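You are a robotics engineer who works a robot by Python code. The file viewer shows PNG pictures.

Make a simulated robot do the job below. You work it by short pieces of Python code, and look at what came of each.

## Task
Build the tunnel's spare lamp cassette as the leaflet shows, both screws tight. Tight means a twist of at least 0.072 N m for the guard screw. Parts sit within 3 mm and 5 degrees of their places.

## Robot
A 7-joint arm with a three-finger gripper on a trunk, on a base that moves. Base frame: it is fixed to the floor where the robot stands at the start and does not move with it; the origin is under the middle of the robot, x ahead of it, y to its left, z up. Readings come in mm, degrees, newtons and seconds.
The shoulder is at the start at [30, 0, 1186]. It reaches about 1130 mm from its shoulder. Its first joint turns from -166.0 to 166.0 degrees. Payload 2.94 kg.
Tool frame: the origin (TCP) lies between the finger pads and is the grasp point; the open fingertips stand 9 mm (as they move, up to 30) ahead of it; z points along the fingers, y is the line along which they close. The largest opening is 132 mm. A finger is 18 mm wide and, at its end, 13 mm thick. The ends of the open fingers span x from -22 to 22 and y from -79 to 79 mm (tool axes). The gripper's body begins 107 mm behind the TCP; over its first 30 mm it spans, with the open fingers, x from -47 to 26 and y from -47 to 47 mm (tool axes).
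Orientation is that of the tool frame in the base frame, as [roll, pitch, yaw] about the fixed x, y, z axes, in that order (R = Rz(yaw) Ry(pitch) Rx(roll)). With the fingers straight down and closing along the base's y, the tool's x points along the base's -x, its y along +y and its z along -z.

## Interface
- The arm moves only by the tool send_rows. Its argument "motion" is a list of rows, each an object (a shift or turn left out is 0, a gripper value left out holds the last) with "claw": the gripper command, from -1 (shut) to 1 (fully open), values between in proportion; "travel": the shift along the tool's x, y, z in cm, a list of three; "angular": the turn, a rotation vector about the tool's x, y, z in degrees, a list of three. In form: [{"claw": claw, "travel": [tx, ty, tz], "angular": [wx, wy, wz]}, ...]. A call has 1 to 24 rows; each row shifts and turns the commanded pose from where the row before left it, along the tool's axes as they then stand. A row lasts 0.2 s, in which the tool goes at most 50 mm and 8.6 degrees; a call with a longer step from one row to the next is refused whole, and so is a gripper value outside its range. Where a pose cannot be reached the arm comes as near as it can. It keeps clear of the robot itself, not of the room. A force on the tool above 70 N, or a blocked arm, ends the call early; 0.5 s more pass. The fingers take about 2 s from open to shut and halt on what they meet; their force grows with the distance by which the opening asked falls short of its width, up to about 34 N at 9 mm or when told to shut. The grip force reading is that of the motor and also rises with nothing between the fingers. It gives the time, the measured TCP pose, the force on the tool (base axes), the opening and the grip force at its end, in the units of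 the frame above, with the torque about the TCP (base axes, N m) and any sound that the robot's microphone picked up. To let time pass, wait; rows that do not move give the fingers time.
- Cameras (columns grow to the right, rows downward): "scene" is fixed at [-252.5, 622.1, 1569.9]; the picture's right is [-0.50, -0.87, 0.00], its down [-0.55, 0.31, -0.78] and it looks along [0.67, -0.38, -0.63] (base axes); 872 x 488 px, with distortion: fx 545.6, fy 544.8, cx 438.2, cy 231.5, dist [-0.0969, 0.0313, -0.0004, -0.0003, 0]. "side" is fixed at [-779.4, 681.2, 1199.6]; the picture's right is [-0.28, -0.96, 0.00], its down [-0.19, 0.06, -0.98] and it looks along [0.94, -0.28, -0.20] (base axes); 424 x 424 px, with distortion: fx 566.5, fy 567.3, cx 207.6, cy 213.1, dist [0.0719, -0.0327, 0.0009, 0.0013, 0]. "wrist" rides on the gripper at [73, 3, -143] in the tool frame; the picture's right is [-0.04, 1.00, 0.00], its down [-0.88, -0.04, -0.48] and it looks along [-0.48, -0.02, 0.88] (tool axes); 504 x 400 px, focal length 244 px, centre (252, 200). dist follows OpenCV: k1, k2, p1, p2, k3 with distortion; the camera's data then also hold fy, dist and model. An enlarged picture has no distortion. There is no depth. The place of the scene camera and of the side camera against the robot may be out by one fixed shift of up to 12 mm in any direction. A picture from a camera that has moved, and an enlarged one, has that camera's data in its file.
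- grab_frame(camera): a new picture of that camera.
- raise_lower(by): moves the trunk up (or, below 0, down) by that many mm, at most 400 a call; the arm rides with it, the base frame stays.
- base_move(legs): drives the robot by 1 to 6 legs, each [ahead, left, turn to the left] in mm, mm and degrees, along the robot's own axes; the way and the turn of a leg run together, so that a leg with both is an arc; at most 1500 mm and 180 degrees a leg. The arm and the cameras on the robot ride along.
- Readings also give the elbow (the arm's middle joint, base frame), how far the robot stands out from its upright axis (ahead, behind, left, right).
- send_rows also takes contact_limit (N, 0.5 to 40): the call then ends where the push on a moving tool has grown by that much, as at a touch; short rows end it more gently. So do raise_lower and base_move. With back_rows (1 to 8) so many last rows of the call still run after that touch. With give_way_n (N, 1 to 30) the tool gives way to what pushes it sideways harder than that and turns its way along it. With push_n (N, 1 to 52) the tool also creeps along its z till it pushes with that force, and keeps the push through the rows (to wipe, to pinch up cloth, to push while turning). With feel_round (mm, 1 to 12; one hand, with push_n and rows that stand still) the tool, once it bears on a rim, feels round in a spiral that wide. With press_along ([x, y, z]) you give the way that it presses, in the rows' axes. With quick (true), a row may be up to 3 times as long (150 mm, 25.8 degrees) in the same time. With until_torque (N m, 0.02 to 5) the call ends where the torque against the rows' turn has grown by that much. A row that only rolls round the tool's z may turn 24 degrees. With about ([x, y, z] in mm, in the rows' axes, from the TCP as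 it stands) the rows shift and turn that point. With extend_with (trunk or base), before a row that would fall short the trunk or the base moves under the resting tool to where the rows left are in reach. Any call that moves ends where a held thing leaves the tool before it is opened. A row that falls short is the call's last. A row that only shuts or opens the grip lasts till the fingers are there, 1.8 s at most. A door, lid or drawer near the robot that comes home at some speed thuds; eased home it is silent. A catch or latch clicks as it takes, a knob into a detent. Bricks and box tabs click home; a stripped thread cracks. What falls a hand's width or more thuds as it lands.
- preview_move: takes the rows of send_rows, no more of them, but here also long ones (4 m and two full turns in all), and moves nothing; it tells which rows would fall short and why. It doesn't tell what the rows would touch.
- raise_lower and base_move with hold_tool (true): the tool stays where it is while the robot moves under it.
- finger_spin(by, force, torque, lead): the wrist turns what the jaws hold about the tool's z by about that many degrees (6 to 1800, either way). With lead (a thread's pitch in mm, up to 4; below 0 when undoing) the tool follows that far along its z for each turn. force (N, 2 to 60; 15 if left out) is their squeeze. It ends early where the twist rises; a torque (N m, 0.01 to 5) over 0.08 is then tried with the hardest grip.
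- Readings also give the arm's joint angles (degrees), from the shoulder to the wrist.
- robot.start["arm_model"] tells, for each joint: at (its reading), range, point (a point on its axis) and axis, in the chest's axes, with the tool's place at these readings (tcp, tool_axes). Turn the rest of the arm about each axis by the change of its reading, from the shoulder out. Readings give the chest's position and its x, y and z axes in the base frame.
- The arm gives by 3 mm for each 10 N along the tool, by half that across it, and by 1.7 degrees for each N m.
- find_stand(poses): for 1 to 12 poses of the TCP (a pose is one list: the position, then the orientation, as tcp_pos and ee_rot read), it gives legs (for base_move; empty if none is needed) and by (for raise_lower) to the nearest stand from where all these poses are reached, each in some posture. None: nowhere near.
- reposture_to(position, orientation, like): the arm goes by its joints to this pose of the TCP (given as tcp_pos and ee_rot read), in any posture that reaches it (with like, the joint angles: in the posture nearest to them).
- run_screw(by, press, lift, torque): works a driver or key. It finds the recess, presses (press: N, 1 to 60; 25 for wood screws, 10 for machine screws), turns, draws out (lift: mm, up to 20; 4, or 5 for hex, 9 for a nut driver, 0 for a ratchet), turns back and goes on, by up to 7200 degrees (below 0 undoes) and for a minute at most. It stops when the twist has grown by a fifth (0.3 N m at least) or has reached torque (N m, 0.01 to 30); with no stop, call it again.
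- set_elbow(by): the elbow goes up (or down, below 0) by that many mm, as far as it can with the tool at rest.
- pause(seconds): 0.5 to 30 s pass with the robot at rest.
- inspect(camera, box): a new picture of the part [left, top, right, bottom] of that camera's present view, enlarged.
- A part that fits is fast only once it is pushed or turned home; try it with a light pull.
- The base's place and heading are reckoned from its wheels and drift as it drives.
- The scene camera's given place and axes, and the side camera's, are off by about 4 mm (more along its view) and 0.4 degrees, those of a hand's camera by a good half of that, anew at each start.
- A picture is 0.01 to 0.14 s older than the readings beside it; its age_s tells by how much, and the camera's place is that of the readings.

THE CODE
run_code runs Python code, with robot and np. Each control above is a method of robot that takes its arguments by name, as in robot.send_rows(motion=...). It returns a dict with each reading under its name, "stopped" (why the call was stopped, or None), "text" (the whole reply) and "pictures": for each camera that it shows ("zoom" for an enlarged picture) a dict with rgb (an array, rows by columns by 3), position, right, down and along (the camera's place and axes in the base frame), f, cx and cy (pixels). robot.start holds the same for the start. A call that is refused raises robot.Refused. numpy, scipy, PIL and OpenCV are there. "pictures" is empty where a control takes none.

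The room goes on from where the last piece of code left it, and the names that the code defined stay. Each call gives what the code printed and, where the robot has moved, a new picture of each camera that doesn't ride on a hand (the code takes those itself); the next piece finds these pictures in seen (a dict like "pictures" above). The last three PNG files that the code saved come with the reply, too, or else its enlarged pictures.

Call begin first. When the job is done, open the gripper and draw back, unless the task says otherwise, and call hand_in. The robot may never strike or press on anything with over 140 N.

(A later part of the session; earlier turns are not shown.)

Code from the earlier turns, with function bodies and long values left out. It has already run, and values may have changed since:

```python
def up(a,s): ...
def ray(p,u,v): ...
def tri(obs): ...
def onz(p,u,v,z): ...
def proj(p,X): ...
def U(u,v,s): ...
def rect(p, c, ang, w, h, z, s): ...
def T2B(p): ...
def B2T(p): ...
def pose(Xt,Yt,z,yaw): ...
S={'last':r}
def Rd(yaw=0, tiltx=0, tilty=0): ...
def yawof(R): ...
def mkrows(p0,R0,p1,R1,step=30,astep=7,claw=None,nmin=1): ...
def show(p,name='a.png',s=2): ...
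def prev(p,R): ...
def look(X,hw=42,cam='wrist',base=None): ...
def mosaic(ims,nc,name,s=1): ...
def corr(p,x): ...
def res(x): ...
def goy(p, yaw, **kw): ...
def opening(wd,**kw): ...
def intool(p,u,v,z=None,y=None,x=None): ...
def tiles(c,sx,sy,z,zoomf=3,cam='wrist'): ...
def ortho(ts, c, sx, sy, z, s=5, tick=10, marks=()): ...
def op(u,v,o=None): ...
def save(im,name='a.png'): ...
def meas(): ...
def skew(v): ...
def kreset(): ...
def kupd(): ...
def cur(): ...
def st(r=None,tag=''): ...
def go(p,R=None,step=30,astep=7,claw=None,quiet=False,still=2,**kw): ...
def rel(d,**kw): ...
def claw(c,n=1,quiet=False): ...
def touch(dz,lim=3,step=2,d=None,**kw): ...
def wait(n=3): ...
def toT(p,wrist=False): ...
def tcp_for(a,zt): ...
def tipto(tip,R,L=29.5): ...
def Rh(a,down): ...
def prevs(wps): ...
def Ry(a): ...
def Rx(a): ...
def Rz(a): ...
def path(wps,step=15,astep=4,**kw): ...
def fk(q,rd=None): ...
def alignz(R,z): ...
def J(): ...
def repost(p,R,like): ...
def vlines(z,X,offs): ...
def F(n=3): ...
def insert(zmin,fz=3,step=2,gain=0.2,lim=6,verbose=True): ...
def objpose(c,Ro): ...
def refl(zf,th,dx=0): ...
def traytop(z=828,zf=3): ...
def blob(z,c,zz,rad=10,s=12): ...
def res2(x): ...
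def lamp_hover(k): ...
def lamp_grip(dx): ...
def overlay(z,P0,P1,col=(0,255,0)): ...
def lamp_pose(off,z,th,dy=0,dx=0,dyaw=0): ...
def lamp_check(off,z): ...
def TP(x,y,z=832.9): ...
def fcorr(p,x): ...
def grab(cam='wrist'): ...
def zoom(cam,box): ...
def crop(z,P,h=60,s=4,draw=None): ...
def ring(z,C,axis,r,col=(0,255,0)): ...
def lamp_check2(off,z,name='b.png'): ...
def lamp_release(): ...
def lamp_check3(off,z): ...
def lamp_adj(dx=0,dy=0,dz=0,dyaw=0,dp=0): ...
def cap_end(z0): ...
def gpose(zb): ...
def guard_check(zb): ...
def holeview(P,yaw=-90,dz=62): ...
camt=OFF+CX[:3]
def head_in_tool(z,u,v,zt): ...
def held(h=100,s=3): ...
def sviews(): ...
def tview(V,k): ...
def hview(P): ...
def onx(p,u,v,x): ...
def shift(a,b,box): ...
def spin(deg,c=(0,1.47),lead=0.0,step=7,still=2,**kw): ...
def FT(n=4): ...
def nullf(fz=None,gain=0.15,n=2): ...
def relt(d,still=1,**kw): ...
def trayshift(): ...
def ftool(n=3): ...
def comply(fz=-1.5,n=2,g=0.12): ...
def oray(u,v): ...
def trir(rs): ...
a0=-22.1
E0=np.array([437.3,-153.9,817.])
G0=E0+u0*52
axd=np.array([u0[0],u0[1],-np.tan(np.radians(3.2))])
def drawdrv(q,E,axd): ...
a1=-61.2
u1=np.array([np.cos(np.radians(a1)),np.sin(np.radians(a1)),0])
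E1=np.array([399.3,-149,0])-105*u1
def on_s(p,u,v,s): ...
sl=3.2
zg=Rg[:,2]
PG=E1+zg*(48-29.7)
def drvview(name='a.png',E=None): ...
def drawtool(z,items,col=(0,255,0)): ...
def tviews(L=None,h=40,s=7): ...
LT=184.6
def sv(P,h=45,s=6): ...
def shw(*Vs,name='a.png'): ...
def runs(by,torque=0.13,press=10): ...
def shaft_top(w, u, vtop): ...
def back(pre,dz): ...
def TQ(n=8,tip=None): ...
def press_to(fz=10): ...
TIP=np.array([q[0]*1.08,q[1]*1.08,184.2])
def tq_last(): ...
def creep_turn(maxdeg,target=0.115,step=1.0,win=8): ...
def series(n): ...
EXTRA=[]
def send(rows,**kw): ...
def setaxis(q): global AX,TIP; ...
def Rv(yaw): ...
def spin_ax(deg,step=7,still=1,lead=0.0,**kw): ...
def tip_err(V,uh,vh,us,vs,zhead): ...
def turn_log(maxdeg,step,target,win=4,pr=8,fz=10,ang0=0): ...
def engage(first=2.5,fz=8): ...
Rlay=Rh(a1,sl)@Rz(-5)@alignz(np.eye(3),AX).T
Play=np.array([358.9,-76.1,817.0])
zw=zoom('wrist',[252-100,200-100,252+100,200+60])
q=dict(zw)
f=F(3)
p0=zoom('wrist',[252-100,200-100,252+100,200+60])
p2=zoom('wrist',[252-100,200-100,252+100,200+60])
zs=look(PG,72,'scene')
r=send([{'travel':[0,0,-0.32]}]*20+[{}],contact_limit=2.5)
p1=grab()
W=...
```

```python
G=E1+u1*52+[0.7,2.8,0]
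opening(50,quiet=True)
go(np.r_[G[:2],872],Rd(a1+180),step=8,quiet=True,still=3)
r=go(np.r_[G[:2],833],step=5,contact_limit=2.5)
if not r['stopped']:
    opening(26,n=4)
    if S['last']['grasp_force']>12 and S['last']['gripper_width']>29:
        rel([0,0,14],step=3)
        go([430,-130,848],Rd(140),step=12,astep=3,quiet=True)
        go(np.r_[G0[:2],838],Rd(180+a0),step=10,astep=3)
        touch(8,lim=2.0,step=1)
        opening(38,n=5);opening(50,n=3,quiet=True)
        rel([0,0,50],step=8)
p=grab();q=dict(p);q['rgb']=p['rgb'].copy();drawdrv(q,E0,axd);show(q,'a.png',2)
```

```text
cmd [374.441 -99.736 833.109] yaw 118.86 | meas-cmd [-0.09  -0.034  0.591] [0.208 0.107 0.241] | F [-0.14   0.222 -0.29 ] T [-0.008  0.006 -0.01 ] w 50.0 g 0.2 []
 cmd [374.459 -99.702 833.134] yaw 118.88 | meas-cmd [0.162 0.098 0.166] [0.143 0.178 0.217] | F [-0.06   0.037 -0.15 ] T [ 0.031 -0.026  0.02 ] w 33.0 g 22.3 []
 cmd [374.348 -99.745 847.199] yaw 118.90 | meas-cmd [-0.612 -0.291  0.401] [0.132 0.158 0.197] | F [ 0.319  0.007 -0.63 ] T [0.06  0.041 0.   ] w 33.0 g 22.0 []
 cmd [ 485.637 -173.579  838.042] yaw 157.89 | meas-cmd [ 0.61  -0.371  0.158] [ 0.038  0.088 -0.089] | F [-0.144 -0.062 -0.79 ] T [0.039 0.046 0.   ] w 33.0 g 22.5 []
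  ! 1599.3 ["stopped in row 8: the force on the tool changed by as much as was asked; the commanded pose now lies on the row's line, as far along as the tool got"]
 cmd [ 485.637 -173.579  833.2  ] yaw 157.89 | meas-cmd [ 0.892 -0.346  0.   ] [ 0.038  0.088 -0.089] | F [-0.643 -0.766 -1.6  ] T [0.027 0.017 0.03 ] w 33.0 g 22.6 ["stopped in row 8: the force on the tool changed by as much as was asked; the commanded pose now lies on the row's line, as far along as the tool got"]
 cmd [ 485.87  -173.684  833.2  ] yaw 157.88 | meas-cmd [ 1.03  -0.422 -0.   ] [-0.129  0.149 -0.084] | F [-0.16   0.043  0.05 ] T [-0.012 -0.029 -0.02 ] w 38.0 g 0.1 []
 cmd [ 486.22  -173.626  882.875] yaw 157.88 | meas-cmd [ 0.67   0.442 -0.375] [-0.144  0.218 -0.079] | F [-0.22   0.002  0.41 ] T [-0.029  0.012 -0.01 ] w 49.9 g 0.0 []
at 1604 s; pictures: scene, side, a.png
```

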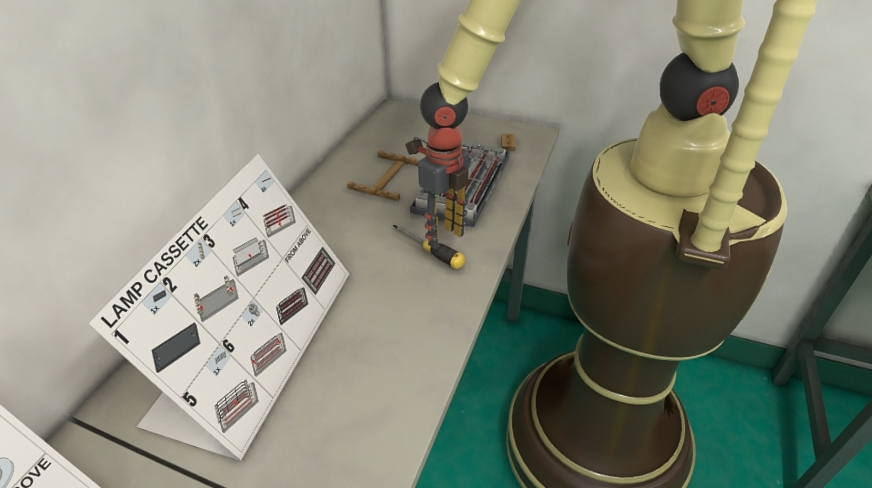

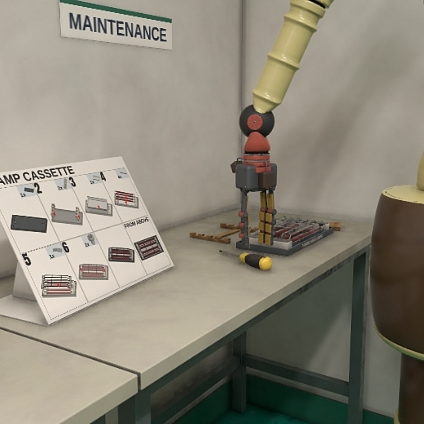

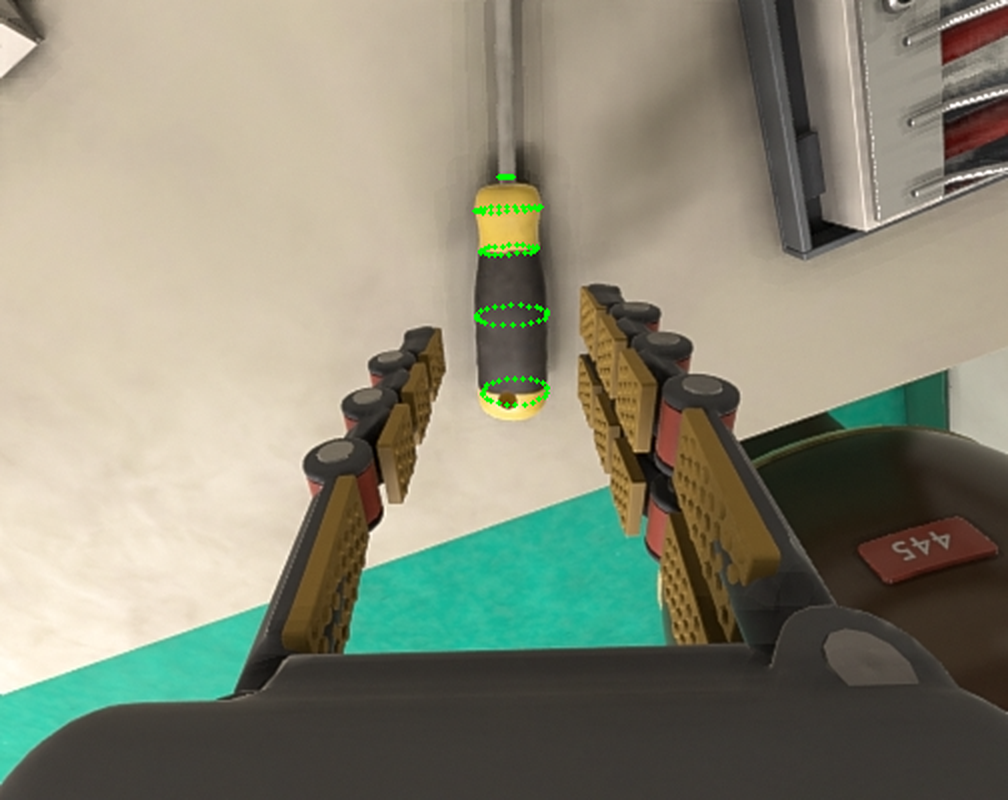

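```python
go([520,-250,960],Rd(80),quiet=True)
R=Rd(0);C=np.array([534.,-453.5,825])
go(np.r_[(C-R@camt)[:2]+[25,0],985],R,quiet=True,still=3)
opening(120,quiet=True)
ts=tiles(C,190,350,825,4,'wrist');im=ortho(ts,C,190,350,833,s=5,tick=20);save(im,'a.png')
go([520,-150,1080],Rd(0),quiet=True)
claw(1,n=3)
zs=look(C,72,'scene');zl=zoom('scene',[240,215,360,330])
mosaic([up(zs['rgb'],1.4),up(zl['rgb'],1.4)],1,'b.png')
s0=robot.start['pictures']['scene']['rgb'];s1=robot.grab_frame(camera='scene')['pictures']['scene']['rgb']
mosaic([s0[60:488,0:620],s1[60:488,0:620]],2,'c.png',1.5)
```

```text
cmd [ 519.237 -150.725 1080.178] yaw 0.12 | meas-cmd [-0.57  -0.301 -0.178] [-0.039  0.029  0.082] | F [0.007 0.086 0.02 ] T [0.005 0.022 0.   ] w 131.6 g 0.1 []
at 1618 s; pictures: scene, side, a.png, b.png, c.png
```

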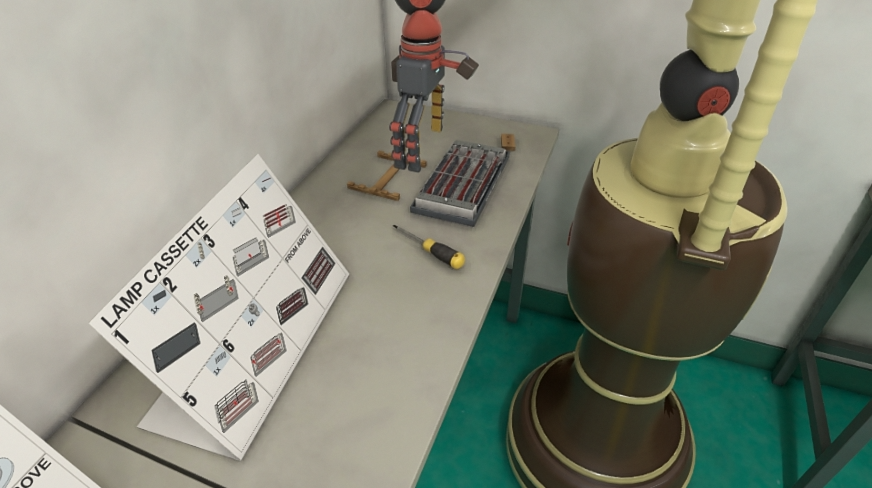

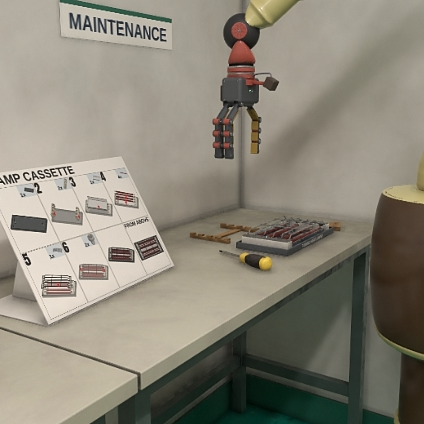

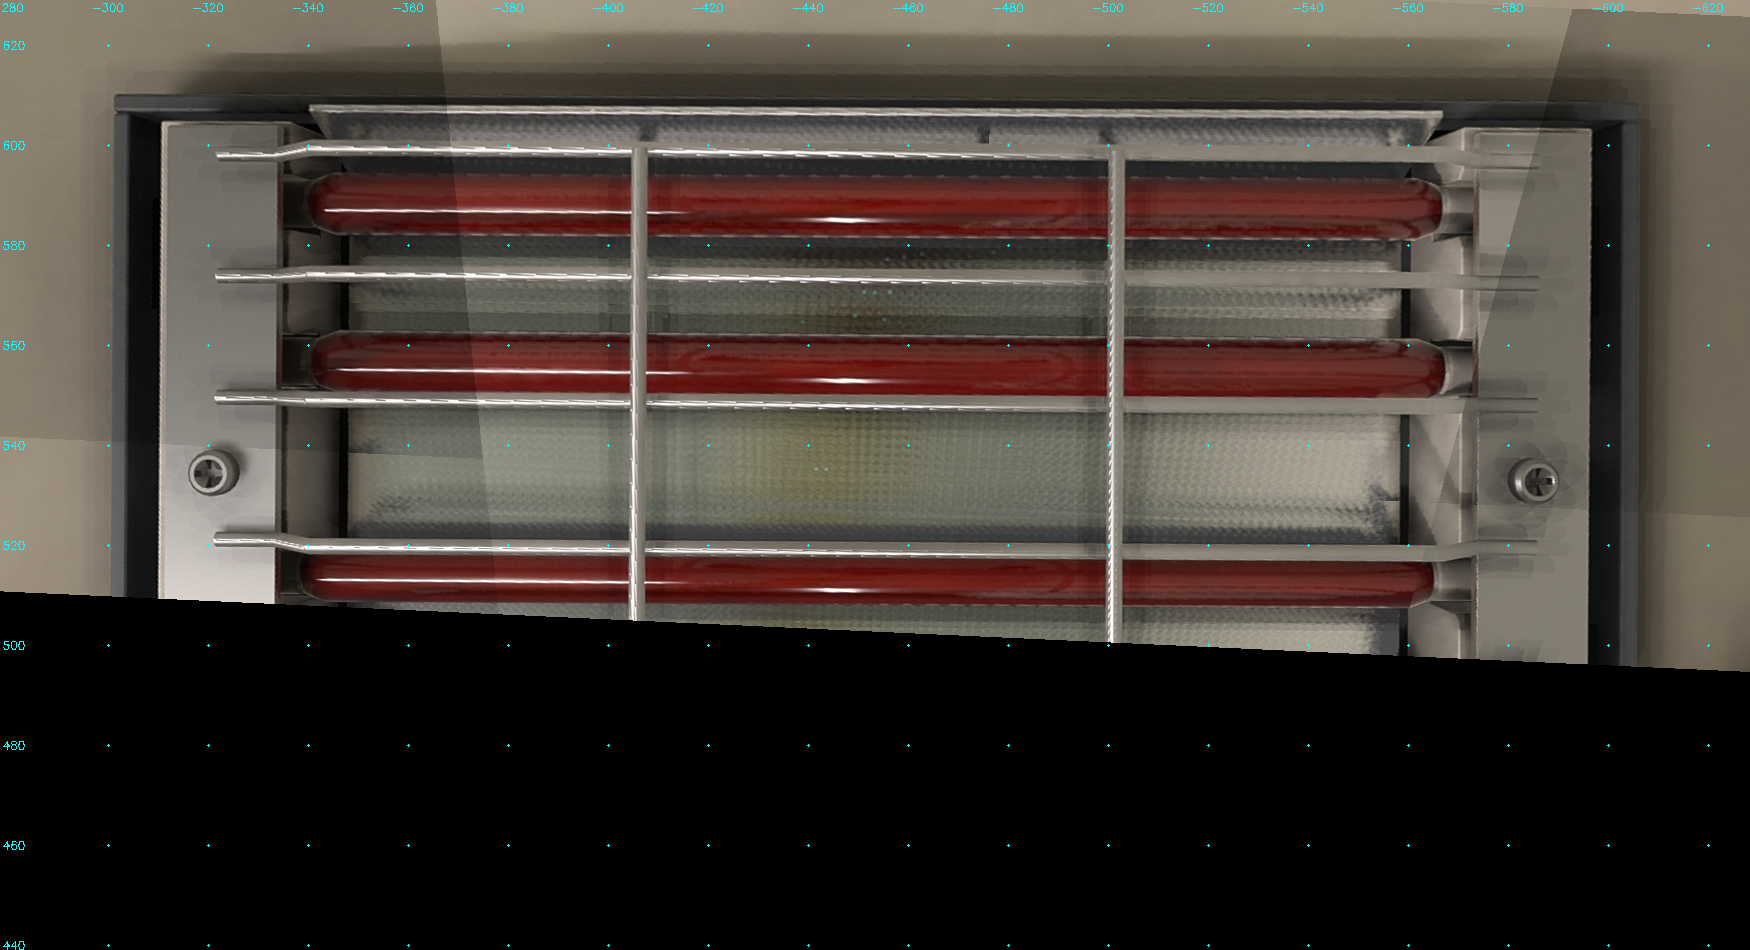

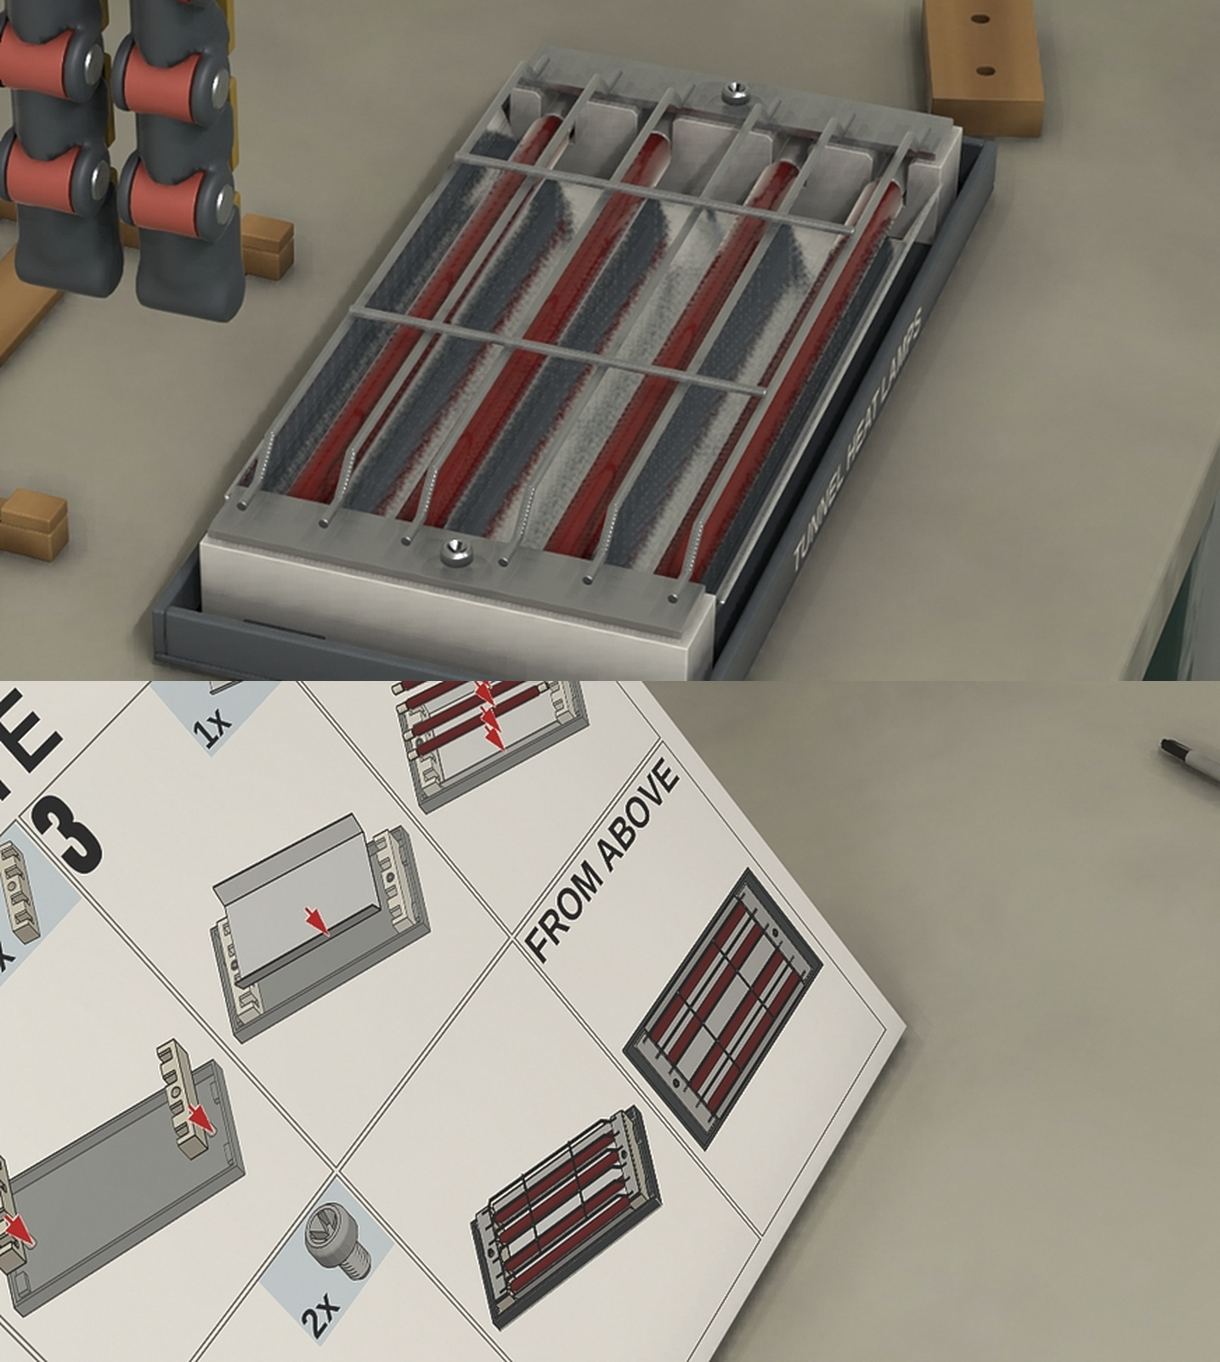

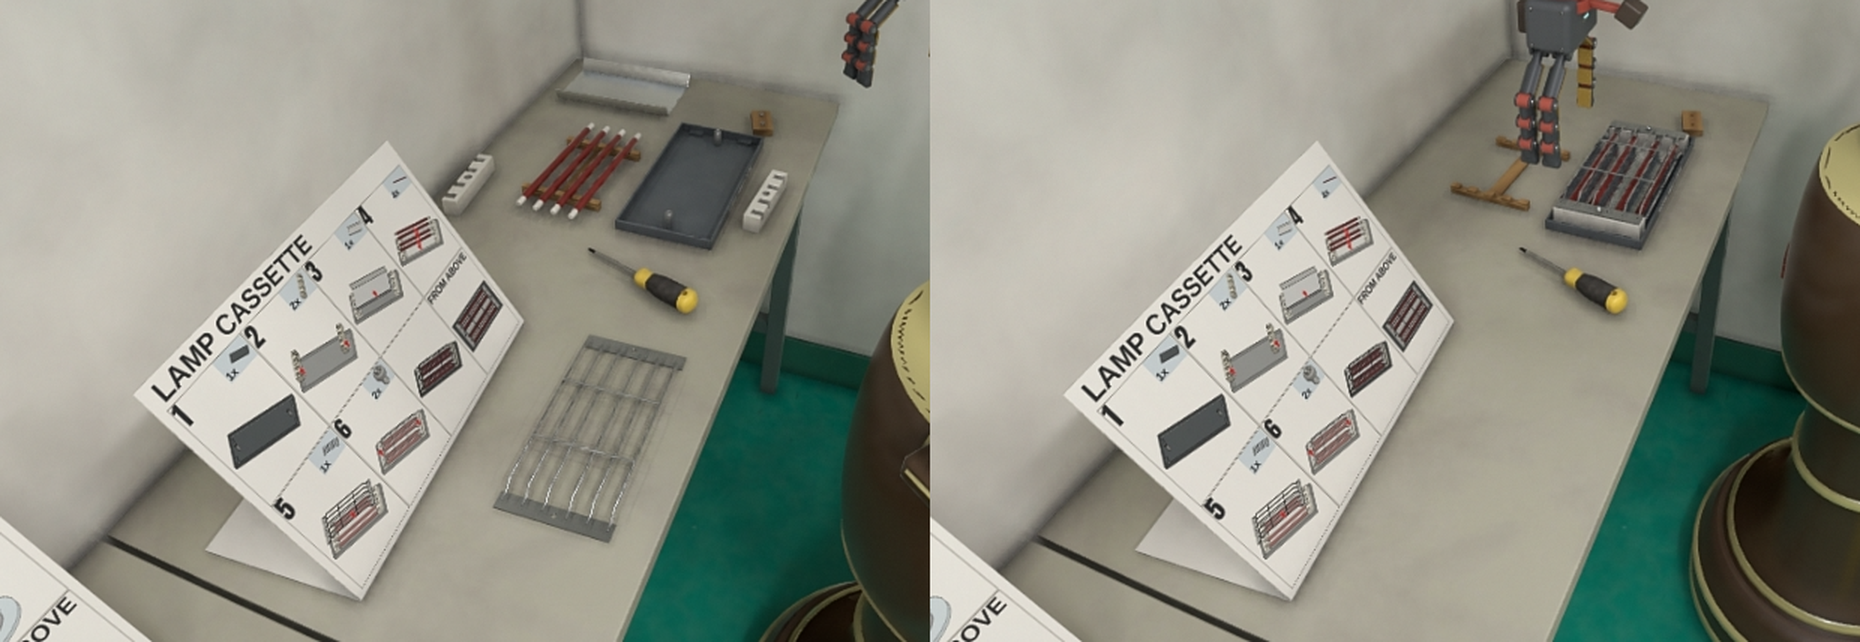

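```python
R=Rd(0)
go(np.r_[(C-R@camt)[:2]+[-50,0],985],R,quiet=True,still=3)
ts=tiles(C,190,350,825,4,'wrist');im=ortho(ts,C,190,350,826,s=5,tick=20);save(im,'a.png')
go([500,-150,1120],Rd(0))
```

```text
cmd [ 499.912 -151.157 1120.193] yaw -0.09 | meas-cmd [-0.108 -0.881  0.007] [-0.043 -0.133 -0.313] | F [-0.022  0.175 -0.24 ] T [-0.01  -0.043  0.01 ] w 131.6 g 0.1 []
at 1626 s; pictures: scene, side, a.png
```

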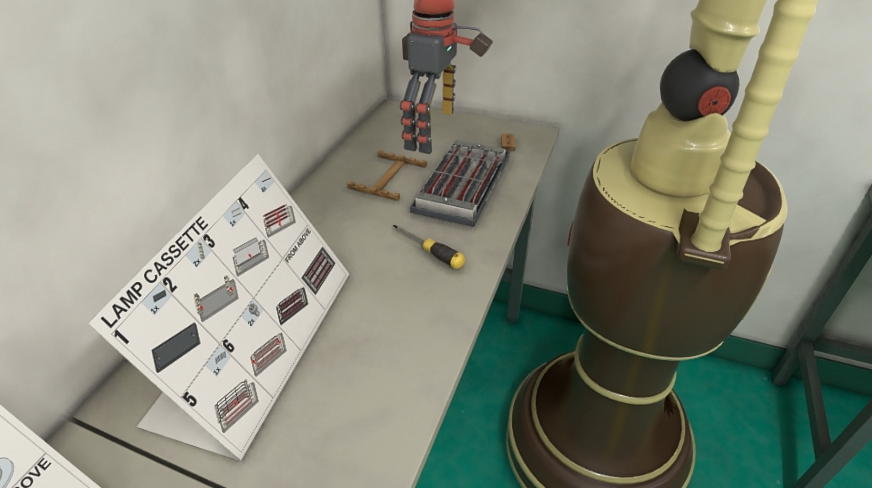

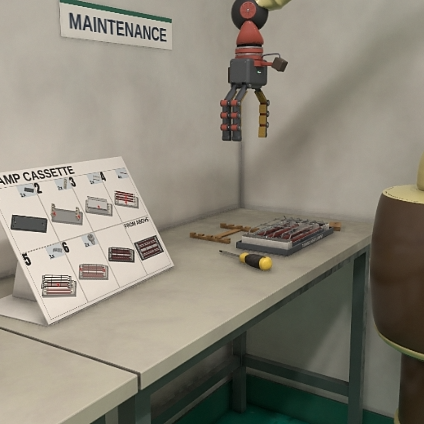

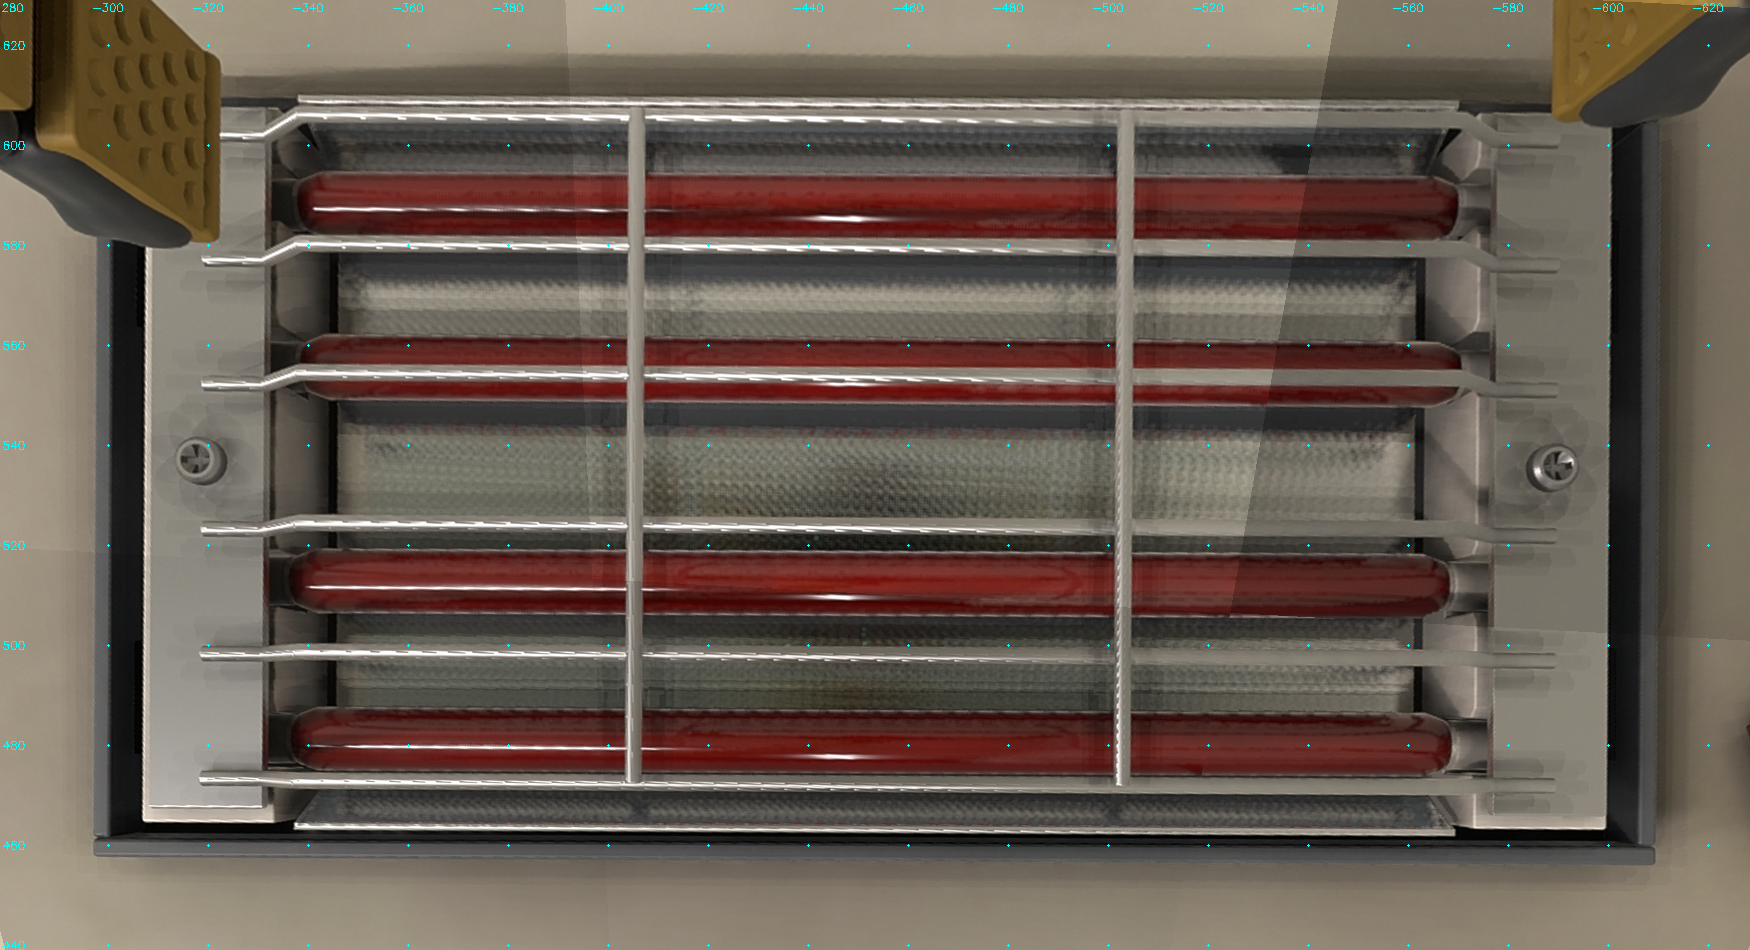

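Request:
hand_in()

```text
Handed in.
```

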